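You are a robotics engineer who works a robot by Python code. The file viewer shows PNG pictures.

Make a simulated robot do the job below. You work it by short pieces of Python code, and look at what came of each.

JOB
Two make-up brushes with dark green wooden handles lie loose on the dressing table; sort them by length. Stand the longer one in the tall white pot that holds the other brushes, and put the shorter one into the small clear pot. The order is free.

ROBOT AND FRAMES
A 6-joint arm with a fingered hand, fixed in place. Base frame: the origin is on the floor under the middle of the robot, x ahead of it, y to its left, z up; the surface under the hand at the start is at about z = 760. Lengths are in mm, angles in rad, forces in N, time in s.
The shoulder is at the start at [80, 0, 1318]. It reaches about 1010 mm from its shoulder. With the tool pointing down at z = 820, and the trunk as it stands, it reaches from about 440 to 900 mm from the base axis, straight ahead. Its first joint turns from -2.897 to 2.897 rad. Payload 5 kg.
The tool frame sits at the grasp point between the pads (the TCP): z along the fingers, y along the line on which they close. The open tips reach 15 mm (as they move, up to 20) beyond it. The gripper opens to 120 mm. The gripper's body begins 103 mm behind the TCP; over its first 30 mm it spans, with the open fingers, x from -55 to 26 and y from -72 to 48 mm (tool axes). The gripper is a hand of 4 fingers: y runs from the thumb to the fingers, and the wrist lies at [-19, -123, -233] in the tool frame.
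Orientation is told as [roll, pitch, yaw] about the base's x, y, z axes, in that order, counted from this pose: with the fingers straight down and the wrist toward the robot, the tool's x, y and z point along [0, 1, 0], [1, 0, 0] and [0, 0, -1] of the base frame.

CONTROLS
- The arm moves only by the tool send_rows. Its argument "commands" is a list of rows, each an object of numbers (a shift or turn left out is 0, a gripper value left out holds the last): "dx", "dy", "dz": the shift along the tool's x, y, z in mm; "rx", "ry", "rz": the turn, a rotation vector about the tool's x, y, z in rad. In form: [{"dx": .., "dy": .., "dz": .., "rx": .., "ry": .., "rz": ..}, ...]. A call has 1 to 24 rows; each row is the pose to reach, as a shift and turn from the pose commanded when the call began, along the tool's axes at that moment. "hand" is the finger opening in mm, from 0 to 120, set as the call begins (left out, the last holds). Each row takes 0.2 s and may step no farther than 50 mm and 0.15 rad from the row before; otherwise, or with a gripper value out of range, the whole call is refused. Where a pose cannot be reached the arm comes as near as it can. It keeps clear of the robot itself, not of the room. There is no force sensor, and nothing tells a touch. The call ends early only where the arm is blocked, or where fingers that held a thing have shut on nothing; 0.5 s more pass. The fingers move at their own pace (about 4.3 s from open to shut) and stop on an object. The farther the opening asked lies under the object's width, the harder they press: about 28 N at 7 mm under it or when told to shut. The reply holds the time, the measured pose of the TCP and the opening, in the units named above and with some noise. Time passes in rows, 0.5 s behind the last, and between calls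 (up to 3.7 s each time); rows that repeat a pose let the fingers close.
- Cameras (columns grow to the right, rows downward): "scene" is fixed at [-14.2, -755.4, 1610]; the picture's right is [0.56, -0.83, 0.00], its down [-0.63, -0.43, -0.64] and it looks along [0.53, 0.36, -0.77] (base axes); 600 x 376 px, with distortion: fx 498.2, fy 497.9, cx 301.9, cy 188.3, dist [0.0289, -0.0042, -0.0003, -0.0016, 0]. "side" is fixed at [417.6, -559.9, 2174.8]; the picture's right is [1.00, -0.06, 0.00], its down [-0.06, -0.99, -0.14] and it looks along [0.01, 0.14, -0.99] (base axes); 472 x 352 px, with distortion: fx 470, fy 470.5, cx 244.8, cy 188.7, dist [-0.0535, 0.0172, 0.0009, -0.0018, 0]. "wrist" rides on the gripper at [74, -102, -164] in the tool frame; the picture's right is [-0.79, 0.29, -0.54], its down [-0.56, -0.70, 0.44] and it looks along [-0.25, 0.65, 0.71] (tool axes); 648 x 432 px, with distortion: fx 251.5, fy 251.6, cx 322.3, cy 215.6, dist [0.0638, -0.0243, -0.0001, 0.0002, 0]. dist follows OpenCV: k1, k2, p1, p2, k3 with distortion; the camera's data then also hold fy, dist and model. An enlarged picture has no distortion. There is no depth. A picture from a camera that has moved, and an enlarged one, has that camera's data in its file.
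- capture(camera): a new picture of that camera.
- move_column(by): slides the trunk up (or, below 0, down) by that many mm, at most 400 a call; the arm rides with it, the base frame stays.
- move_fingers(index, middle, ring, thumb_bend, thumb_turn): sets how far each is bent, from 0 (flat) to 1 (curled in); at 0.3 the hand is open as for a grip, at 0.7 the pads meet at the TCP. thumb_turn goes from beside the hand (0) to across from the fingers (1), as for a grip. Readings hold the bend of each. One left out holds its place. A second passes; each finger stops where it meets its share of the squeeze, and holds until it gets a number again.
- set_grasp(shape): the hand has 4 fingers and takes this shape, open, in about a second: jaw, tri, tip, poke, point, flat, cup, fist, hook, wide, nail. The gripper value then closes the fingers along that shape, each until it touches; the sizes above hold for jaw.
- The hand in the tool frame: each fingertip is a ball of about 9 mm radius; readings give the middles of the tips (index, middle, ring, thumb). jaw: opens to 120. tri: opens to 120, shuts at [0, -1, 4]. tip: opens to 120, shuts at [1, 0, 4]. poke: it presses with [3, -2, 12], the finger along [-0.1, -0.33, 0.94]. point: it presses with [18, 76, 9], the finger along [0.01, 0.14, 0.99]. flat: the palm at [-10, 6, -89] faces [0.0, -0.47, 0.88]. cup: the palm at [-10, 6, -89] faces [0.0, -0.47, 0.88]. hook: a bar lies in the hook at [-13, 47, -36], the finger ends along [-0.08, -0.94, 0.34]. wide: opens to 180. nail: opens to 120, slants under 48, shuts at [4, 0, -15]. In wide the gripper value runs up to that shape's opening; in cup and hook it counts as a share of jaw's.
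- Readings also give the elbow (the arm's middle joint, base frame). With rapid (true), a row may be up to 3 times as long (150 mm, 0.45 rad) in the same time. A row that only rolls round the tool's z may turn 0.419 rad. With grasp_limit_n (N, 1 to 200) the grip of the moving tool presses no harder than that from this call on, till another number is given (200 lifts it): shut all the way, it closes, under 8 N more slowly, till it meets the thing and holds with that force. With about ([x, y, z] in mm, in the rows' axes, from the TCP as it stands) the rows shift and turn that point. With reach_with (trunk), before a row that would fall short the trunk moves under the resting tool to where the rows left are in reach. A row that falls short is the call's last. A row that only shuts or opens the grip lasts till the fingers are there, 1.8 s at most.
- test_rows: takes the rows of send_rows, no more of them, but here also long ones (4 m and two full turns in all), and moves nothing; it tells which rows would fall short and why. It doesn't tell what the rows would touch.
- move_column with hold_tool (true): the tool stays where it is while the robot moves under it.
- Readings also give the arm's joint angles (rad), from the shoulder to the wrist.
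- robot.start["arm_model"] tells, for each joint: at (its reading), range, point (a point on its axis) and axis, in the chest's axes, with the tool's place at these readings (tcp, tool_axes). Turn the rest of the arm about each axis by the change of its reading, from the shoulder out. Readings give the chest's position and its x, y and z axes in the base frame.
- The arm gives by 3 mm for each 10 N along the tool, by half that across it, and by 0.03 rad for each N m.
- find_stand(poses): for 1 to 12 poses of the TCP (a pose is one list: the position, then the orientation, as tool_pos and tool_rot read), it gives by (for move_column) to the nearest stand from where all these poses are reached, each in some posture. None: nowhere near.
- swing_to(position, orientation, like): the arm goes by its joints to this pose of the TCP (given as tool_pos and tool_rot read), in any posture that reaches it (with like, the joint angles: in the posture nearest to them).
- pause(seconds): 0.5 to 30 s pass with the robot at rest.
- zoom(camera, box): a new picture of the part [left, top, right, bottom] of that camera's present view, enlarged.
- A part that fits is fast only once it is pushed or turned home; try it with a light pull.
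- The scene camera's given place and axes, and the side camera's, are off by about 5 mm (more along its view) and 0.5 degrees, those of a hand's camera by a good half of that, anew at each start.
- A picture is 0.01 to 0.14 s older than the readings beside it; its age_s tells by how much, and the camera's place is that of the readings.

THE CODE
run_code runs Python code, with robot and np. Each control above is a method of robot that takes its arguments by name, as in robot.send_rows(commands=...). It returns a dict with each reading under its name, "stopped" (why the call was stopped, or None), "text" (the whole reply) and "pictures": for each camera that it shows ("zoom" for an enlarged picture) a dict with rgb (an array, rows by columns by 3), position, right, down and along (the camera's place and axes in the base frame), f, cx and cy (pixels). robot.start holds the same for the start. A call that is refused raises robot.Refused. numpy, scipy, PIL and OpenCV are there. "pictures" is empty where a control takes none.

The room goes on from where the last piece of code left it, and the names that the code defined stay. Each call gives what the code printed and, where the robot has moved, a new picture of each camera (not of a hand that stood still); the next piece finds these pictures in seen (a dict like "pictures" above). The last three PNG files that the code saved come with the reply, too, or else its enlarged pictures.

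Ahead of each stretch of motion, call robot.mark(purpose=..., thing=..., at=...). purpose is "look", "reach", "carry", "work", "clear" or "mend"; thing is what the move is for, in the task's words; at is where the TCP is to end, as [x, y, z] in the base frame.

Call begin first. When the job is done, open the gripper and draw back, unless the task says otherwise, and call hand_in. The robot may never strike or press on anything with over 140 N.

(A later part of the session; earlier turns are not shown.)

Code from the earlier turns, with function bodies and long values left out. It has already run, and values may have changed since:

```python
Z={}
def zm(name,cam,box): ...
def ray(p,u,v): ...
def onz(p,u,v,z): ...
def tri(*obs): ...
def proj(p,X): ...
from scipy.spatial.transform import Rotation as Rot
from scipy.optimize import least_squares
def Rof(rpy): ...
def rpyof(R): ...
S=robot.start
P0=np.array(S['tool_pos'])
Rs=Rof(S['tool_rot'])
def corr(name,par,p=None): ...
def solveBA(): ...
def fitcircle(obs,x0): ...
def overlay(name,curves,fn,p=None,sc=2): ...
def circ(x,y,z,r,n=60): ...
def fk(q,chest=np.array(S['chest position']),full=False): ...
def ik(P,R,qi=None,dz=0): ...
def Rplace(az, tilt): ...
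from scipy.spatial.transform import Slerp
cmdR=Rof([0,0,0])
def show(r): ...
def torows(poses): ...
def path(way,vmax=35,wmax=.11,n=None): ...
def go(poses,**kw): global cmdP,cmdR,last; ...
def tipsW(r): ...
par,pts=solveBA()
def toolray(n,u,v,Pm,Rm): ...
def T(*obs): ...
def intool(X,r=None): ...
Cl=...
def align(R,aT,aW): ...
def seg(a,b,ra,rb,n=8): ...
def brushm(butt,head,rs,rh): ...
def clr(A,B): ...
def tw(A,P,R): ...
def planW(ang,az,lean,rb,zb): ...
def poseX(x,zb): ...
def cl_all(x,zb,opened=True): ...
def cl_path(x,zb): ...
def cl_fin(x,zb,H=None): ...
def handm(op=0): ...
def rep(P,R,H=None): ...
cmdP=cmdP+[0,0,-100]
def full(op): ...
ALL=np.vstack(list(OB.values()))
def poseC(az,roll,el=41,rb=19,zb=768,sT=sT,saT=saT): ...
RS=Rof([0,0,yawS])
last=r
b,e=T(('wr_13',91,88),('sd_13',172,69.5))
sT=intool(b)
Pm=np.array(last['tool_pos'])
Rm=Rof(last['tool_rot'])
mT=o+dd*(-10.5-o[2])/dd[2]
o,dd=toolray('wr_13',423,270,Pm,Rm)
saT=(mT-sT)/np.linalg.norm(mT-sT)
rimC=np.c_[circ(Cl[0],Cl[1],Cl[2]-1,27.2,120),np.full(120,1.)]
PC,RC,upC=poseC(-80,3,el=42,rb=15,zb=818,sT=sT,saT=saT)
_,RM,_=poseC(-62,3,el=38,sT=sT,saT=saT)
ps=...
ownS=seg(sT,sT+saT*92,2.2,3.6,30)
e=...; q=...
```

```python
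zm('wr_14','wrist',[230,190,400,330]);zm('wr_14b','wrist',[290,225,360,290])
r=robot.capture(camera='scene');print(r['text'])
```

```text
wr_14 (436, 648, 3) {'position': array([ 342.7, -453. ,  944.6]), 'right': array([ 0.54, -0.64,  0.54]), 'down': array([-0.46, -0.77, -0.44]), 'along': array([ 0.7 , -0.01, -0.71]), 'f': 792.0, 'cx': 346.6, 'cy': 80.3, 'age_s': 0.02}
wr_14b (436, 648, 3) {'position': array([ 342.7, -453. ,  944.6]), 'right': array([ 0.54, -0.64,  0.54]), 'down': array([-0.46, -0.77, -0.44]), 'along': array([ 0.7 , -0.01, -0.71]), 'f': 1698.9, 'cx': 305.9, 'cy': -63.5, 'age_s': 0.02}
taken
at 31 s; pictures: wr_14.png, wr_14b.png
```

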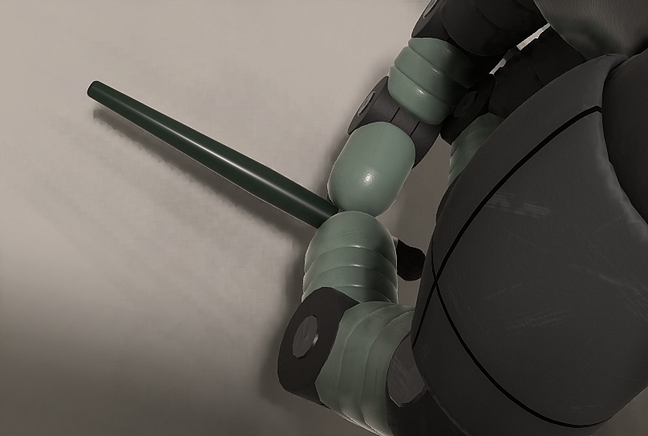

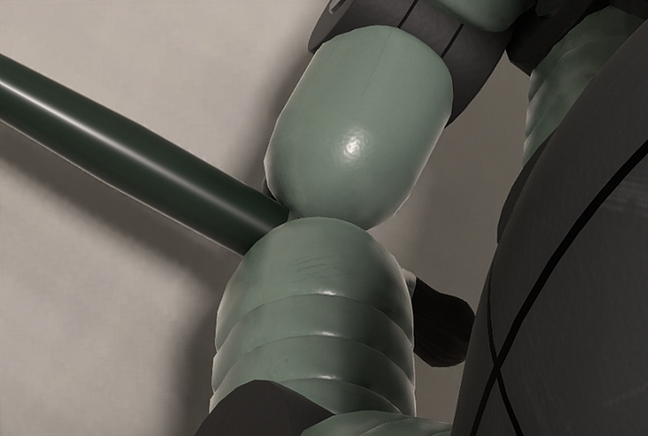

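```python
go(path([([428,-512,818],ps[2][1])],vmax=22))
zm('wr_15','wrist',[230,190,400,330]);zm('sd_15','side',[205,195,295,275])
```

```text
{'stopped': None, 'time': 32.5, 'tool_pos': [426.2, -511.7, 818.5], 'tool_rot': [-0.18, -0.018, 0.436], 'finger_gap': 2.1, 'bend': [0.75, 1.0, 1.0, 0.5, 1.0], 'fingertips': [[6.0, 9.2, -15.3], [-10.3, -3.1, -66.9], [-33.3, -5.6, -75.9], [3.2, -12.7, -16.6]], 'joint angles': [1.183, 0.737, 0.0, 1.529, 0.75, -1.991, -1.262], 'chest position': [-0.9, -0.7, 1137.0]}
cmd [ 428. -512.  818.] [-0.182, -0.019, 0.438]
wr_15 (436, 648, 3) {'position': array([ 289.6, -462.6,  964.5]), 'right': array([ 0.54, -0.5 ,  0.68]), 'down': array([-0.36, -0.86, -0.35]), 'along': array([ 0.76, -0.06, -0.65]), 'f': 792.0, 'cx': 346.6, 'cy': 80.3, 'age_s': 0.032}
sd_15 (351, 472, 3) {'position': array([ 417.6, -559.9, 2174.8]), 'right': array([ 1.  , -0.06,  0.  ]), 'down': array([-0.06, -0.99, -0.14]), 'along': array([ 0.01,  0.14, -0.99]), 'f': 2058.5, 'cx': 212.7, 'cy': -27.5, 'age_s': 0.111}
at 32 s; pictures: scene, wrist, side, wr_15.png, sd_15.png
```

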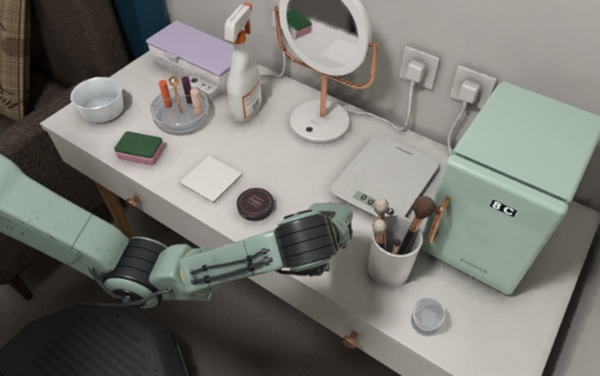

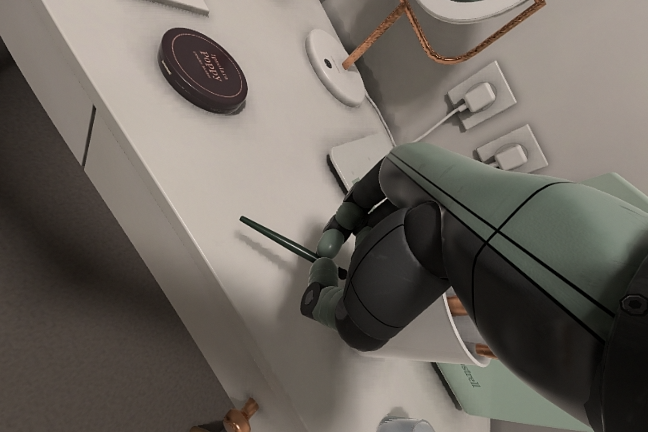

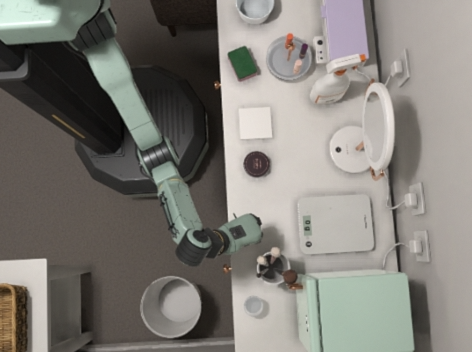

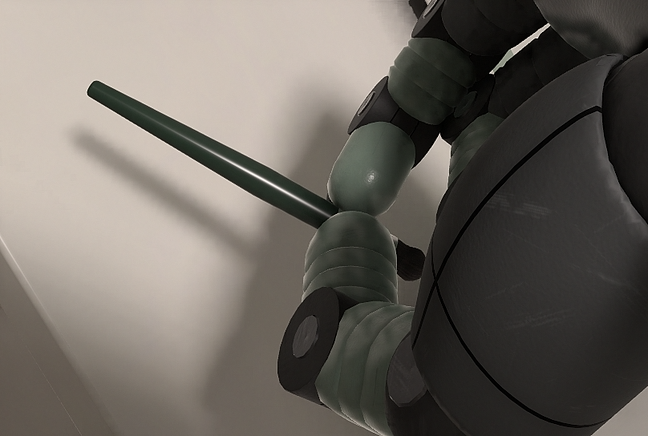

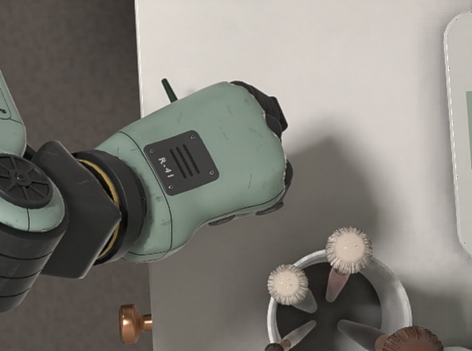

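```python
b,e=T(('wr_15',91,88),('sd_15',164,79.5));print(intool(b),e)
PC,RC,upC=poseC(-82,3,el=43,rb=15,zb=815,sT=sT,saT=saT)
ps=path([([398,-560,842],Slerp([0,1],Rot.from_matrix([cmdR,RM]))(.6).as_matrix()),([390,-628,854],RM),([406,-715,PC[2]],Slerp([0,1],Rot.from_matrix([RM,RC]))(.55).as_matrix()),(PC,RC)],vmax=30,wmax=.1)
q=last['joint angles'];cm=[]
for P,R in ps:
    q,e=ik(P,R,q,dz=-180);A=tw(full(0),P,R);cm.append(min(clr(A,ALL),clr(tw(ownS,P,R),np.vstack([ALL,rimC]))));print(P,round(clr(A,ALL)),round(cm[-1]),q,e)
t=robot.test_rows(commands=torows(ps));print(t['text'])
if min(cm)>12 and 'every row is in reach' in t['text']:
    go(ps)
    zm('wr_16','wrist',[160,150,400,340]);zm('sc_16','scene',[390,265,490,345]);zm('sd_16','side',[220,275,300,345])
```

```text
[73.05  1.53  3.72] [0.6, 0.6]
[ 421.68 -518.82  822.68] 31 31 [ 1.2   0.74  0.    1.53  0.76 -1.99 -1.3 ] 0.0
[ 409.49 -534.42  831.82] 29 29 [ 1.23  0.76  0.    1.53  0.78 -1.98 -1.36] 0.0
[ 398.7  -557.15  841.17] 22 22 [ 1.27  0.78  0.    1.49  0.79 -1.97 -1.44] 0.0
[ 393.8  -582.71  847.88] 18 18 [ 1.29  0.82  0.    1.42  0.8  -1.93 -1.53] 0.0
[ 390.64 -610.58  852.91] 22 22 [ 1.31  0.87  0.    1.32  0.8  -1.89 -1.61] 0.0
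[ 390.29 -638.26  854.  ] 15 15 [ 1.32  0.92  0.    1.21  0.79 -1.84 -1.68] 0.0
[ 393.58 -666.72  853.96] 19 19 [ 1.33  0.97  0.    1.11  0.77 -1.76 -1.71] 0.0
[ 399.67 -694.46  853.91] 24 24 [ 1.32  1.01  0.    1.01  0.73 -1.66 -1.7 ] 0.0
[ 407.67 -719.1   853.9 ] 25 25 [ 1.31  1.06  0.    0.92  0.7  -1.56 -1.68] 0.0
[ 423.49 -740.65  853.9 ] 33 24 [ 1.29  1.1   0.    0.81  0.67 -1.45 -1.67] 0.0
[ 440.21 -755.21  853.9 ] 43 15 [ 1.27  1.15  0.    0.72  0.64 -1.36 -1.65] 0.0
[ 448.68 -761.52  853.9 ] 48 18 [ 1.26  1.17  0.    0.67  0.63 -1.31 -1.64] 0.0
every row is in reach
fingertips at the last pose, as now bent (base frame): [[454.0, -746.0, 863.0], [439.0, -738.0, 917.0], [439.0, -753.0, 936.0], [433.0, -752.0, 866.0]]
{'stopped': None, 'time': 35.3, 'tool_pos': [447.2, -761.3, 853.1], 'tool_rot': [-0.515, -0.013, 0.211], 'finger_gap': 2.1, 'bend': [0.75, 1.0, 1.0, 0.5, 1.0], 'fingertips': [[6.0, 9.2, -15.3], [-10.3, -3.1, -66.9], [-33.3, -5.6, -75.9], [3.2, -12.7, -16.6]], 'joint angles': [1.257, 1.154, 0.0, 0.696, 0.625, -1.319, -1.63], 'chest position': [-1.2, -0.8, 1137.0]}
cmd [ 448.68 -761.52  853.9 ] [-0.517, -0.013, 0.21]
wr_16 (436, 648, 3) {'position': array([ 316.9, -639.1,  957.8]), 'right': array([ 0.36, -0.35,  0.87]), 'down': array([-0.54, -0.84, -0.12]), 'along': array([ 0.76, -0.42, -0.49]), 'f': 584.6, 'cx': 418.9, 'cy': 151.5, 'age_s': 0.024}
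sc_16 (377, 600, 3) {'position': array([ -14.2, -755.4, 1610. ]), 'right': array([ 0.56, -0.83,  0.  ]), 'down': array([-0.63, -0.43, -0.64]), 'along': array([ 0.53,  0.36, -0.77]), 'f': 2350.3, 'cx': -350.2, 'cy': -361.2, 'age_s': 0.095}
sd_16 (351, 472, 3) {'position': array([ 417.6, -559.9, 2174.8]), 'right': array([ 1.  , -0.06,  0.  ]), 'down': array([-0.06, -0.99, -0.14]), 'along': array([ 0.01,  0.14, -0.99]), 'f': 2327.6, 'cx': 159.4, 'cy': -427.4, 'age_s': 0.103}
at 35 s; pictures: scene, wrist, side, wr_16.png, sc_16.png, sd_16.png
```

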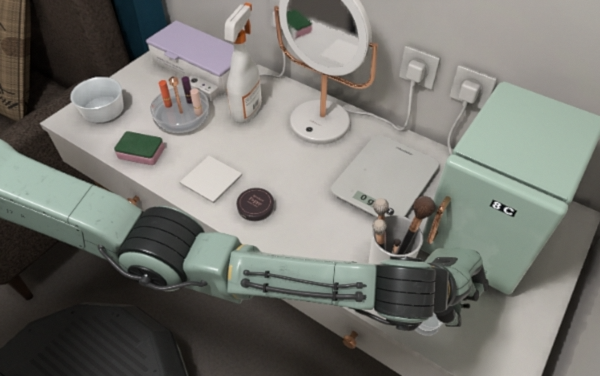

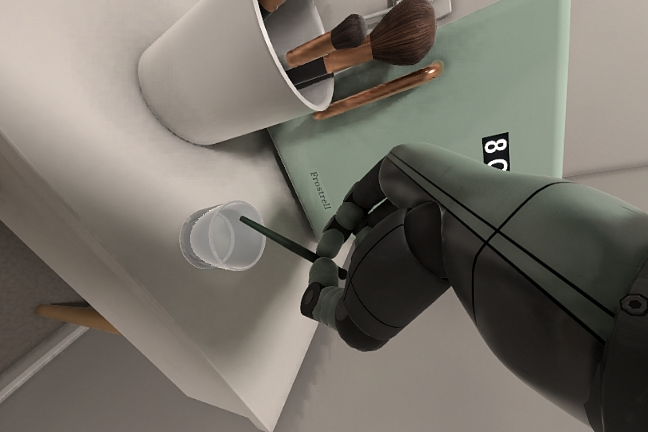

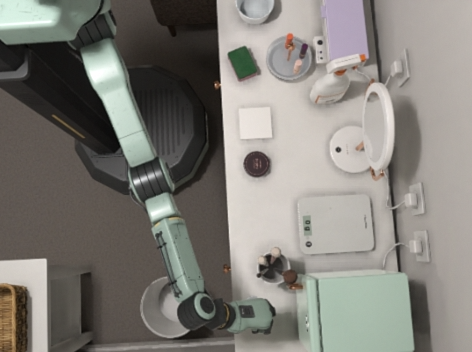

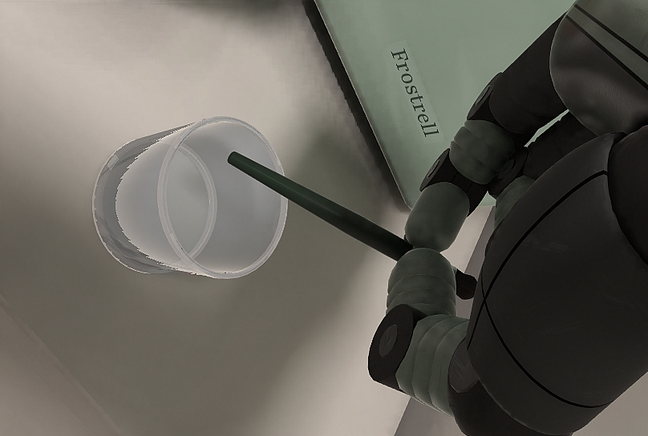

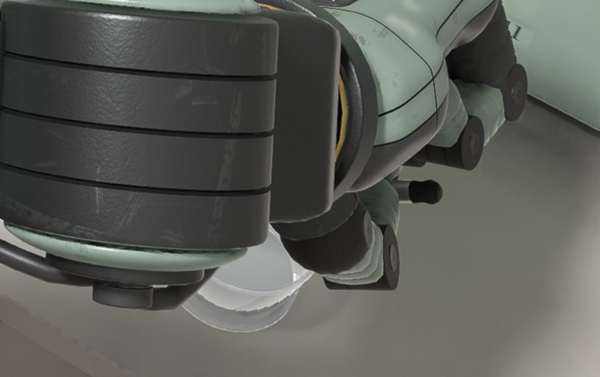

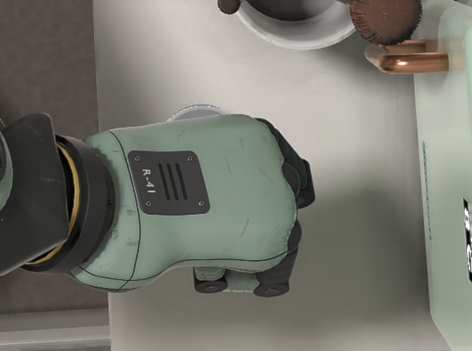

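```python
zm('wr_16b','wrist',[170,190,280,285])
C={n:corr(n,par) for n in Z}
wp=[(157,193),(288,205),(217,116),(226,279),(176,138),(267,143),(268,260),(176,252)]
scp=[(173,155),(419,185),(280,58),(315,282),(210,238),(385,105),(205,85),(390,252)]
print(fitcircle([('wr_16',wp),('sc_clear',scp),('sd_pots',[(107,272),(187,272),(147,230),(147,313)])],Cl))
for zf in(797,799,801):
    X=np.array([onz(C['wr_16'],u,v,zf) for u,v in wp]);s=least_squares(lambda c:np.hypot(X[:,0]-c[0],X[:,1]-c[1])-c[2],[440,-716,28]);print('rim',zf,s.x)
for zf in(759,761,763,765):
    X=np.array([onz(C['wr_16'],u,v,zf) for u,v in [(178,149),(196,164),(207,186),(210,205),(207,228),(192,251)]]);s=least_squares(lambda c:np.hypot(X[:,0]-c[0],X[:,1]-c[1])-23.5,[440,-716]);print('floor',zf,s.x)
    X=np.array([onz(C['wr_16'],u,v,zf) for u,v in [(93,200),(99,173),(115,151),(97,230),(111,255),(135,271)]]);s=least_squares(lambda c:np.hypot(X[:,0]-c[0],X[:,1]-c[1])-c[2],[440,-716,26]);print('  base',zf,s.x)
h,e=T(('wr_16',476,289),('sc_16',442,192));print(intool(h),e,np.linalg.norm(intool(h)-sT))
Pm=np.array(last['tool_pos']);Rm=Rof(last['tool_rot']);print(proj(C['wr_16'],Pm+Rm@sT),Pm+Rm@sT)
```

```text
wr_16b (436, 648, 3) {'position': array([ 316.9, -639.1,  957.8]), 'right': array([ 0.36, -0.35,  0.87]), 'down': array([-0.54, -0.84, -0.12]), 'along': array([ 0.76, -0.42, -0.49]), 'f': 1161.2, 'cx': 765.9, 'cy': 117.8, 'age_s': 0.024}
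(array([ 440.54, -716.22,  798.64,   28.4 ]), np.float64(0.43170834082676013))
rim 797 [ 441.85 -716.85   28.95]
rim 799 [ 440.28 -715.88   28.59]
rim 801 [ 438.7  -714.9    28.23]
floor 759 [ 442.29 -717.  ]
  base 759 [ 442.04 -716.67   26.63]
floor 761 [ 440.76 -716.08]
  base 761 [ 440.77 -715.88   26.36]
floor 763 [ 439.23 -715.15]
  base 763 [ 439.5  -715.1    26.09]
floor 765 [ 437.7  -714.22]
  base 765 [ 438.22 -714.31   25.82]
[-15.96  -0.06 -12.53] [0.9, 0.9] 89.35527294369237
[[234.26 166.41]] [ 435.66 -701.76  814.33]
at 35 s; pictures: wr_16b.png
```

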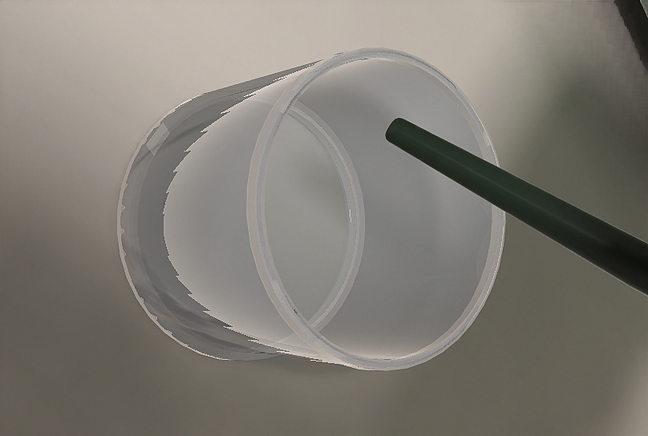

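```python
w0=S['pictures']['wrist'];A0=Rs.T@np.stack([w0['right'],w0['down'],w0['along']],1);c0=Rs.T@(w0['position']-P0);print(c0)
def toolfrom(n):
    p=Z[n];A=np.stack([p['right'],p['down'],p['along']],1);R=Rot.from_matrix(A@A0.T).as_matrix();return p['position']-R@c0,R
for n in('wr_10','wr_11','wr_13','wr_15','wr_16'):
    P,R=toolfrom(n);print(n,P,rpyof(R).round(3).tolist())
L=[]
for n,o2 in(('wr_13',('sd_13',172,69.5)),('wr_15',('sd_15',164,79.5))):
    b,e=T((n,91,88),o2);P,R=toolfrom(n);L.append(R.T@(b-P))
print(L);sT=np.mean(L,0)
Pm,Rm=toolfrom('wr_16');hS=Rm.T@(h-Pm);print(hS,np.linalg.norm(hS-sT));saT=(hS-sT)/np.linalg.norm(hS-sT)
print(proj(C['wr_16'],Pm+Rm@sT),Pm+Rm@sT,np.degrees(np.arcsin((Rm@saT)[2])))
Cl=np.array([440.5,-716.2,798.7,28.4]);rimC=np.c_[circ(Cl[0],Cl[1],Cl[2]-1,27.4,240),np.full(240,1.)]
ownS=np.vstack([seg(sT,sT+saT*52,2,3.7,50),seg(sT+saT*52,sT+saT*91,3.7,3.4,40)])
for el in(40,42,44):
  for rb,zb in((19,767),(20,766),(20,765)):
    P,R,up=poseC(-82,3,el=el,rb=rb,zb=zb,sT=sT,saT=saT);A=tw(full(4),P,R)
    print(el,rb,zb,P,'brush-rim',round(clr(tw(ownS,P,R),rimC),1),'hand-rim',round(clr(A,rimC),1),round(clr(tw(full(-3),P,R),rimC),1),'hand-white',round(clr(A,ALL)),ik(P,R,last['joint angles'],dz=-180))
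```

```text
[  73.43 -101.47 -164.65]
wr_10 [ 460.14 -480.06  791.95] [0.005, 0.005, 0.351]
wr_11 [ 465.35 -486.97  752.59] [-0.001, 0.001, 0.349]
wr_13 [ 463.02 -487.39  779.86] [-0.002, 0.002, 0.352]
wr_15 [ 426.66 -510.72  817.19] [-0.177, -0.018, 0.434]
wr_16 [ 447.74 -759.58  852.13] [-0.514, -0.016, 0.208]
[array([72.26,  1.44,  3.83]), array([72.12,  0.55,  2.78])]
[-17.8   -0.85 -12.63] 91.4046138403077
[[231.24 158.57]] [ 436.66 -699.33  813.79] 39.448995741318214
40 19 767 [ 447.27 -757.53  805.95] brush-rim 1.6 hand-rim 8.9 8.3 hand-white 30 (array([ 1.26,  1.09,  0.  ,  0.69,  0.64, -1.24, -1.66]), 0.0)
40 20 766 [ 447.13 -756.54  804.95] brush-rim 1.5 hand-rim 7.7 7.2 hand-white 29 (array([ 1.26,  1.08,  0.  ,  0.7 ,  0.64, -1.24, -1.66]), 0.0)
40 20 765 [ 447.13 -756.54  803.95] brush-rim 0.8 hand-rim 6.8 6.2 hand-white 29 (array([ 1.26,  1.08,  0.  ,  0.69,  0.64, -1.24, -1.66]), 0.0)
42 19 767 [ 447.08 -756.15  808.05] brush-rim 3.6 hand-rim 10.2 9.7 hand-white 27 (array([ 1.25,  1.05,  0.  ,  0.77,  0.63, -1.24, -1.66]), 0.0)
42 20 766 [ 446.94 -755.16  807.05] brush-rim 3.5 hand-rim 9.1 8.7 hand-white 26 (array([ 1.25,  1.04,  0.  ,  0.78,  0.63, -1.25, -1.66]), 0.0)
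42 20 765 [ 446.94 -755.16  806.05] brush-rim 2.8 hand-rim 8.1 7.7 hand-white 25 (array([ 1.25,  1.04,  0.  ,  0.78,  0.63, -1.24, -1.66]), 0.0)
44 19 767 [ 446.87 -754.7   810.1 ] brush-rim 5.5 hand-rim 11.6 11.3 hand-white 23 (array([ 1.25,  1.01,  0.  ,  0.84,  0.63, -1.25, -1.66]), 0.0)
44 20 766 [ 446.73 -753.71  809.1 ] brush-rim 5.5 hand-rim 10.5 10.4 hand-white 22 (array([ 1.25,  1.01,  0.  ,  0.85,  0.63, -1.25, -1.65]), 0.0)
44 20 765 [ 446.73 -753.71  808.1 ] brush-rim 4.7 hand-rim 9.5 9.4 hand-white 22 (array([ 1.25,  1.  ,  0.  ,  0.85,  0.63, -1.25, -1.66]), 0.0)
at 35 s; pictures: none, as the robot has not moved
```

```python
PE,RE,upE=poseC(-82,3,el=41,rb=19,zb=767,sT=sT,saT=saT)
robot.mark(purpose='carry',thing='shorter make-up brush',at=PE.tolist())
go(path([(PE+[.7,-.8,0],RE)],vmax=13))
zm('wr_17','wrist',[205,185,355,305])
Pm,Rm=toolfrom('wr_17');print(Pm,Pm+Rm@sT,clr(tw(ownS,Pm,Rm),rimC))
Pm2,Rm2=np.array(last['tool_pos']),Rof(last['tool_rot']);print(Pm2+Rm2@sT,clr(tw(ownS,Pm2,Rm2),rimC))
overlay('wr_17',[circ(*Cl),circ(Cl[0],Cl[1],761.5,23.5)],'o1.png',p=corr('wr_17',par),sc=2)
```

```text
{'stopped': None, 'time': 36.7, 'tool_pos': [446.8, -757.8, 805.6], 'tool_rot': [-0.538, -0.023, 0.192], 'finger_gap': 2.1, 'bend': [0.75, 1.0, 1.0, 0.5, 1.0], 'fingertips': [[4.6, 9.1, -14.8], [-10.3, -3.1, -66.9], [-33.3, -5.6, -75.9], [3.2, -12.7, -16.6]], 'joint angles': [1.257, 1.066, 0.0, 0.735, 0.635, -1.248, -1.658], 'chest position': [-1.1, -0.8, 1137.0]}
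cmd [ 447.88 -757.65  807.  ] [-0.542, -0.028, 0.19]
wr_17 (436, 648, 3) {'position': array([ 315.1, -632.2,  907.3]), 'right': array([ 0.34, -0.34,  0.88]), 'down': array([-0.55, -0.83, -0.11]), 'along': array([ 0.76, -0.45, -0.47]), 'f': 920.9, 'cx': 476.2, 'cy': 111.7, 'age_s': 0.037}
[ 445.07 -757.22  805.93] [ 435.68 -697.56  766.23] 1.7686271697630254
[ 437.17 -698.25  765.8 ] 1.0237521795228481
at 37 s; pictures: scene, wrist, side, wr_17.png, o1.png
```

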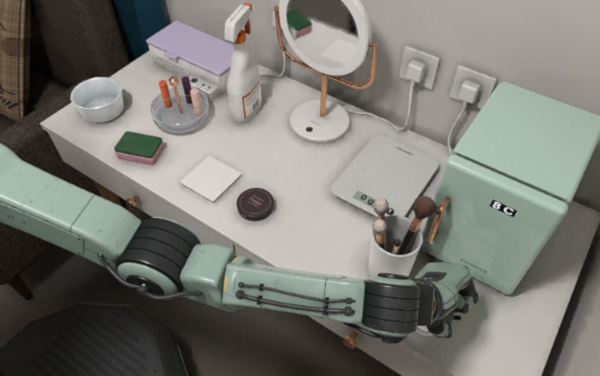

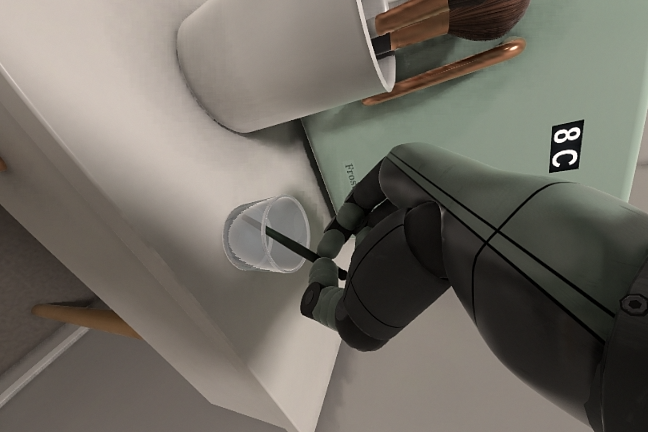

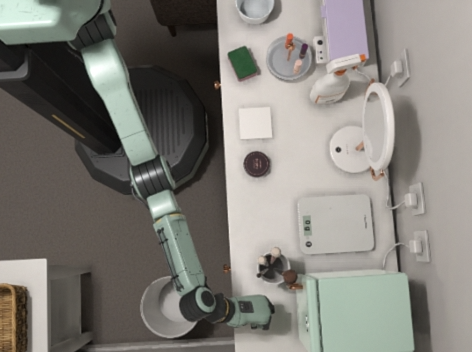

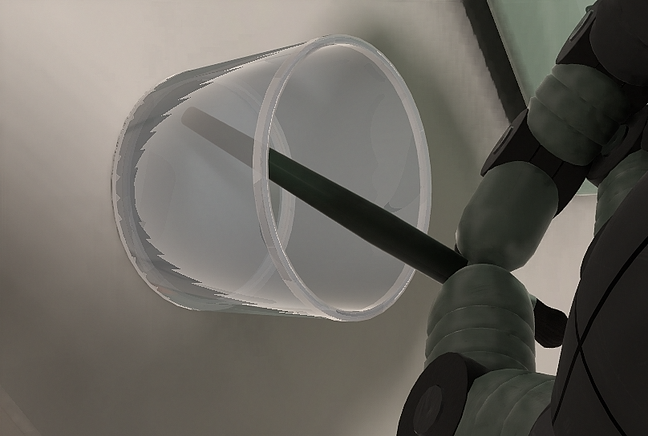

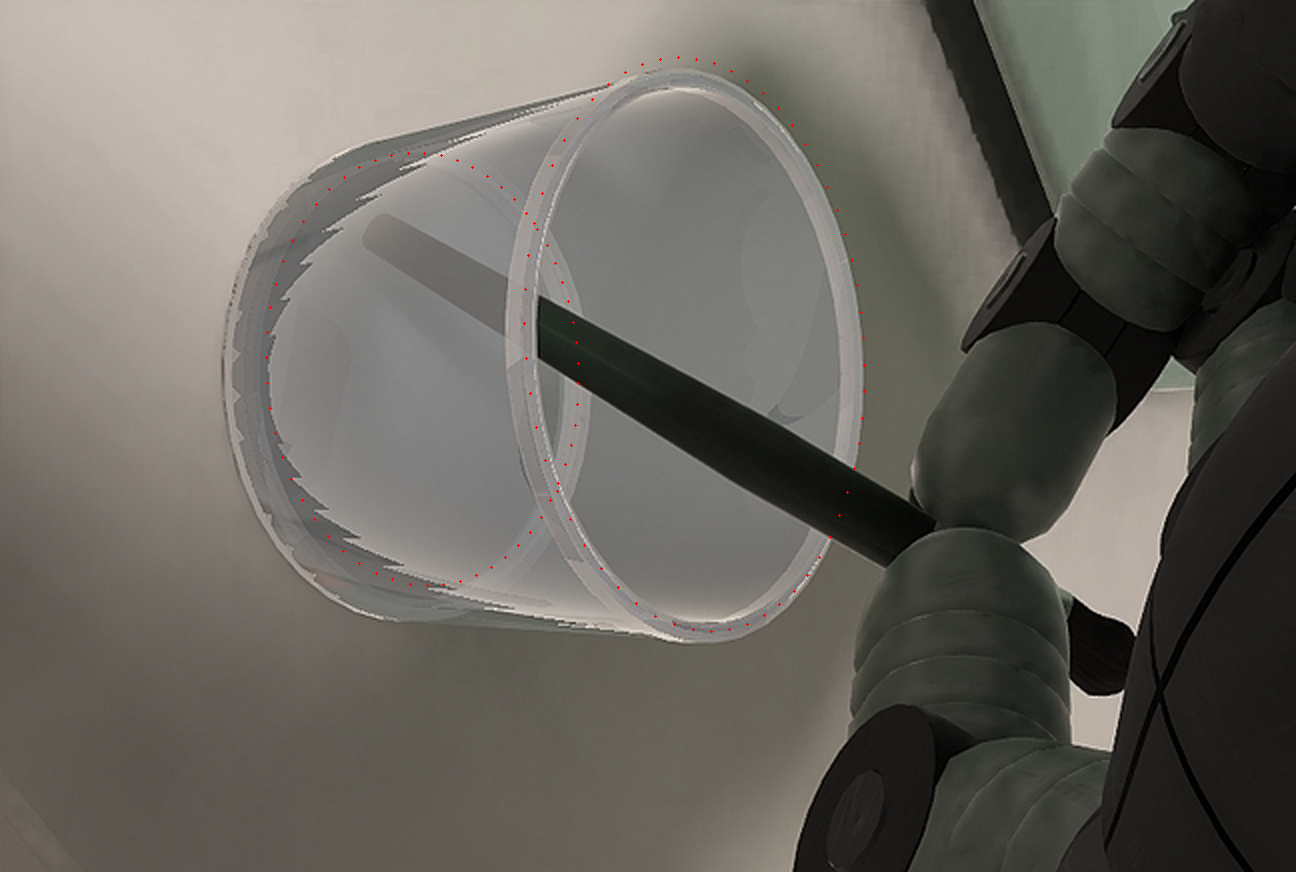

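```python
robot.mark(purpose='clear',thing='shorter make-up brush',at=[415,-750,900])
go([(cmdP,cmdR)],hand=22)
zm('wr_18','wrist',[205,185,355,305])
```

```text
{'stopped': None, 'time': 38.3, 'tool_pos': [446.9, -757.5, 805.6], 'tool_rot': [-0.538, -0.023, 0.192], 'finger_gap': 22.3, 'bend': [0.72, 0.93, 0.95, 0.48, 1.0], 'fingertips': [[3.8, 19.9, -14.5], [-11.1, -4.1, -55.3], [-32.8, -9.0, -66.5], [2.9, -20.4, -17.0]], 'joint angles': [1.255, 1.066, 0.0, 0.735, 0.635, -1.248, -1.658], 'chest position': [-1.1, -0.7, 1137.0]}
cmd [ 447.88 -757.65  807.  ] [-0.542, -0.028, 0.19]
wr_18 (436, 648, 3) {'position': array([ 315.2, -632. ,  907.4]), 'right': array([ 0.34, -0.34,  0.88]), 'down': array([-0.55, -0.83, -0.11]), 'along': array([ 0.76, -0.45, -0.47]), 'f': 920.9, 'cx': 476.2, 'cy': 111.7, 'age_s': 0.033}
at 38 s; pictures: scene, wrist, side, wr_18.png
```

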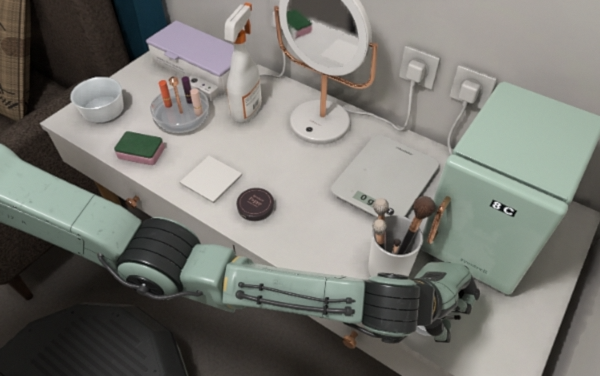

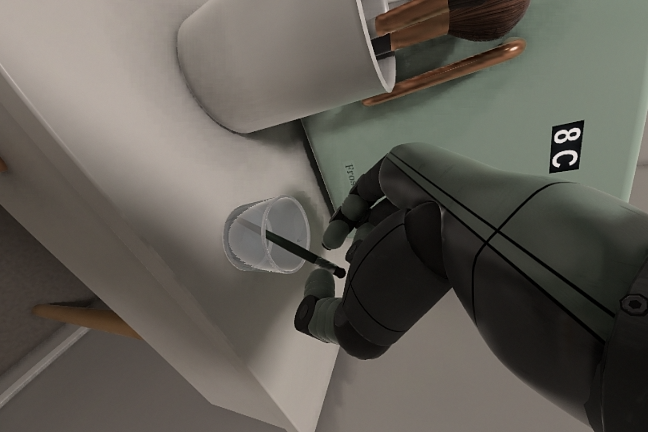

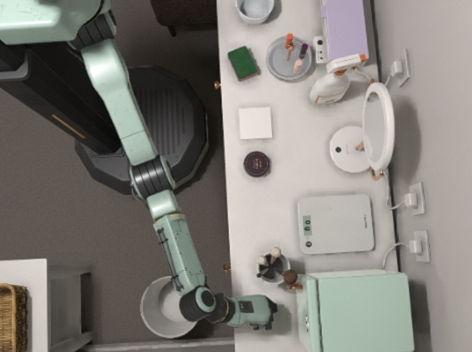

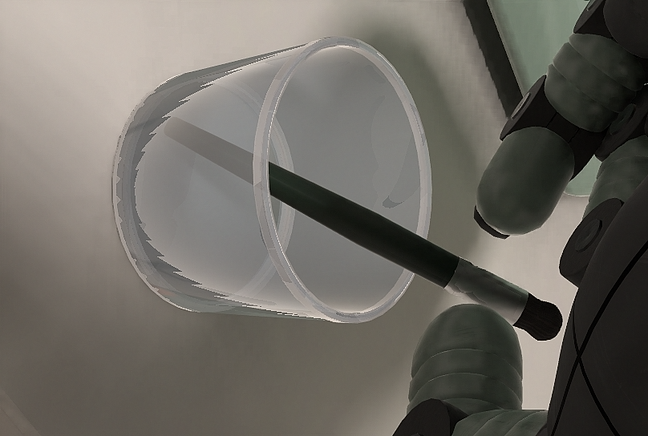

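```python
end=np.array([335,-730,910.])
ps=path([(cmdP+[0,4,48],cmdR),([420,-748,890],cmdR),(end,cmdR)],vmax=28)
cm=[round(clr(tw(full(30),P,R),ALL)) for P,R in ps];print(cm)
t=robot.test_rows(commands=torows(ps));print(t['text'])
if min(cm)>15 and 'every row is in reach' in t['text']:
    robot.mark(purpose='clear',thing='shorter make-up brush',at=end.tolist())
    go(ps,hand=46)
    zm('sc_19','scene',[350,180,490,350]);zm('sd_19','side',[225,235,315,335]);zm('wr_19','wrist',[150,20,400,250])
```

```text
[30, 37, 40, 47, 53, 56, 61, 68, 73]
every row is in reach
fingertips at the last pose, as now bent (base frame): [[351.0, -714.0, 921.0], [325.0, -711.0, 963.0], [322.0, -725.0, 983.0], [311.0, -722.0, 922.0]]
{'stopped': None, 'time': 40.6, 'tool_pos': [333.9, -727.9, 907.6], 'tool_rot': [-0.538, -0.025, 0.192], 'finger_gap': 46.9, 'bend': [0.64, 0.93, 0.95, 0.43, 1.0], 'fingertips': [[1.9, 31.9, -15.6], [-11.1, -4.1, -55.3], [-33.2, -8.3, -66.7], [1.9, -32.6, -15.9]], 'joint angles': [1.407, 0.993, 0.0, 1.206, 0.682, -1.648, -1.524], 'chest position': [-1.1, -0.8, 1137.0]}
cmd [ 335. -730.  910.] [-0.542, -0.028, 0.19]
sc_19 (377, 600, 3) {'position': array([ -14.2, -755.4, 1610. ]), 'right': array([ 0.56, -0.83,  0.  ]), 'down': array([-0.63, -0.43, -0.64]), 'along': array([ 0.53,  0.36, -0.77]), 'f': 1105.5, 'cx': 38.4, 'cy': 18.3, 'age_s': 0.113}
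sd_19 (351, 472, 3) {'position': array([ 417.6, -559.9, 2174.8]), 'right': array([ 1.  , -0.06,  0.  ]), 'down': array([-0.06, -0.99, -0.14]), 'along': array([ 0.01,  0.14, -0.99]), 'f': 1636.7, 'cx': 147.2, 'cy': -161.1, 'age_s': 0.122}
wr_19 (436, 648, 3) {'position': array([ 202.4, -601.9, 1009.4]), 'right': array([ 0.34, -0.34,  0.88]), 'down': array([-0.55, -0.83, -0.11]), 'along': array([ 0.76, -0.45, -0.47]), 'f': 489.5, 'cx': 412.5, 'cy': 369.5, 'age_s': 0.043}
at 41 s; pictures: scene, wrist, side, sc_19.png, sd_19.png, wr_19.png
```

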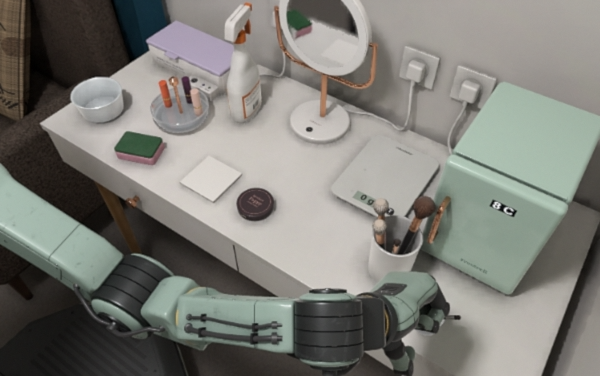

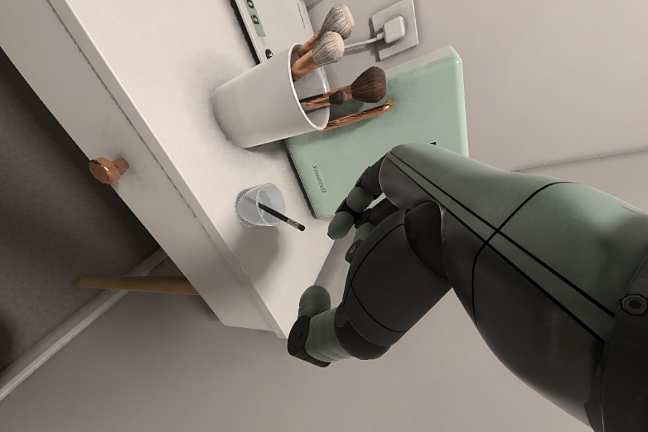

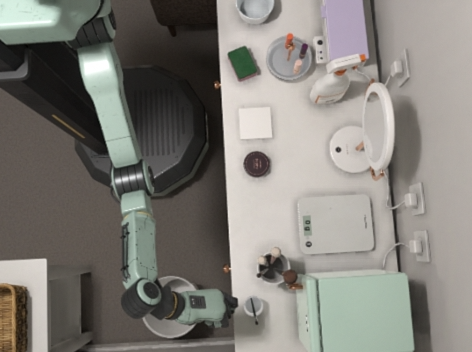

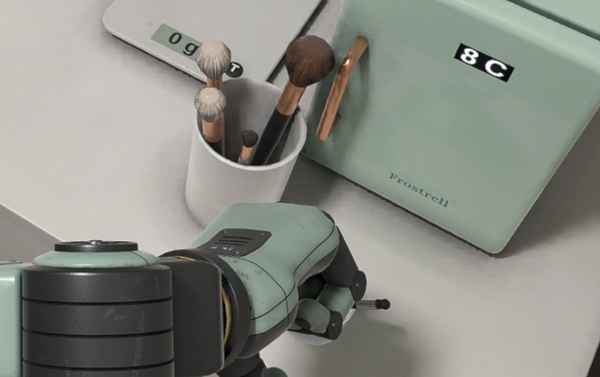

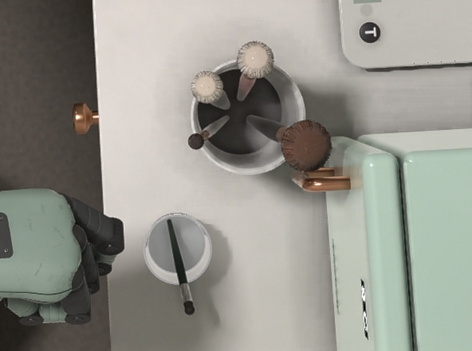

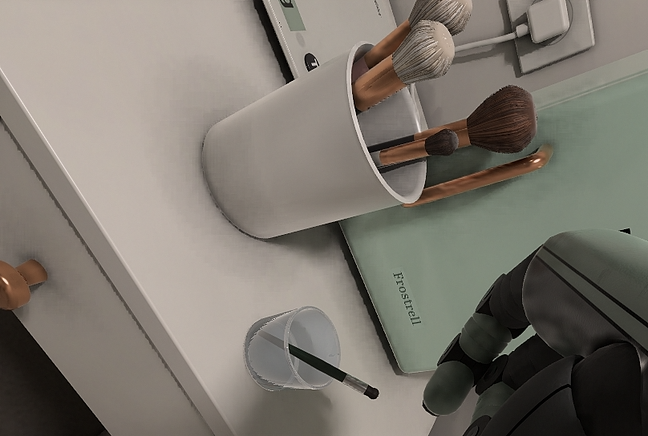

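```python
h,e=T(('wr_19',379,397),('sd_19',190,314),('sc_19',390,304));print('short tip',h,e,'at release px',proj(corr('wr_18',par),h),'seen (560,329)')
print('long head now',T(('sd_19',206,87),('sc_19',210,102)),'at release',T(('sd_9',220,174),('sc_9',263,159)))
print('others',T(('sd_19',255,59),('sc_19',213,56))[0]-pts['wh'],T(('sd_19',306,146),('sc_19',310,59))[0]-pts['bh'],T(('sd_19',195.5,141),('sc_19',249.5,137))[0]-pts['sh'])
```

```text
short tip [ 447.35 -765.22  824.4 ] [0.3, 0.3, 0.4] at release px [[559.42 323.65]] seen (560,329)
long head now (array([ 466.86, -584.67,  924.51]), [0.1, 0.1]) at release (array([ 467.75, -584.41,  922.04]), [0.2, 0.2])
others [-0.25 -0.2   1.95] [-0.18 -0.35  0.54] [-0.03  0.04  0.3 ]
at 41 s; pictures: none, as the robot has not moved
```

Request:
hand_in()

```text
Handed in.
```

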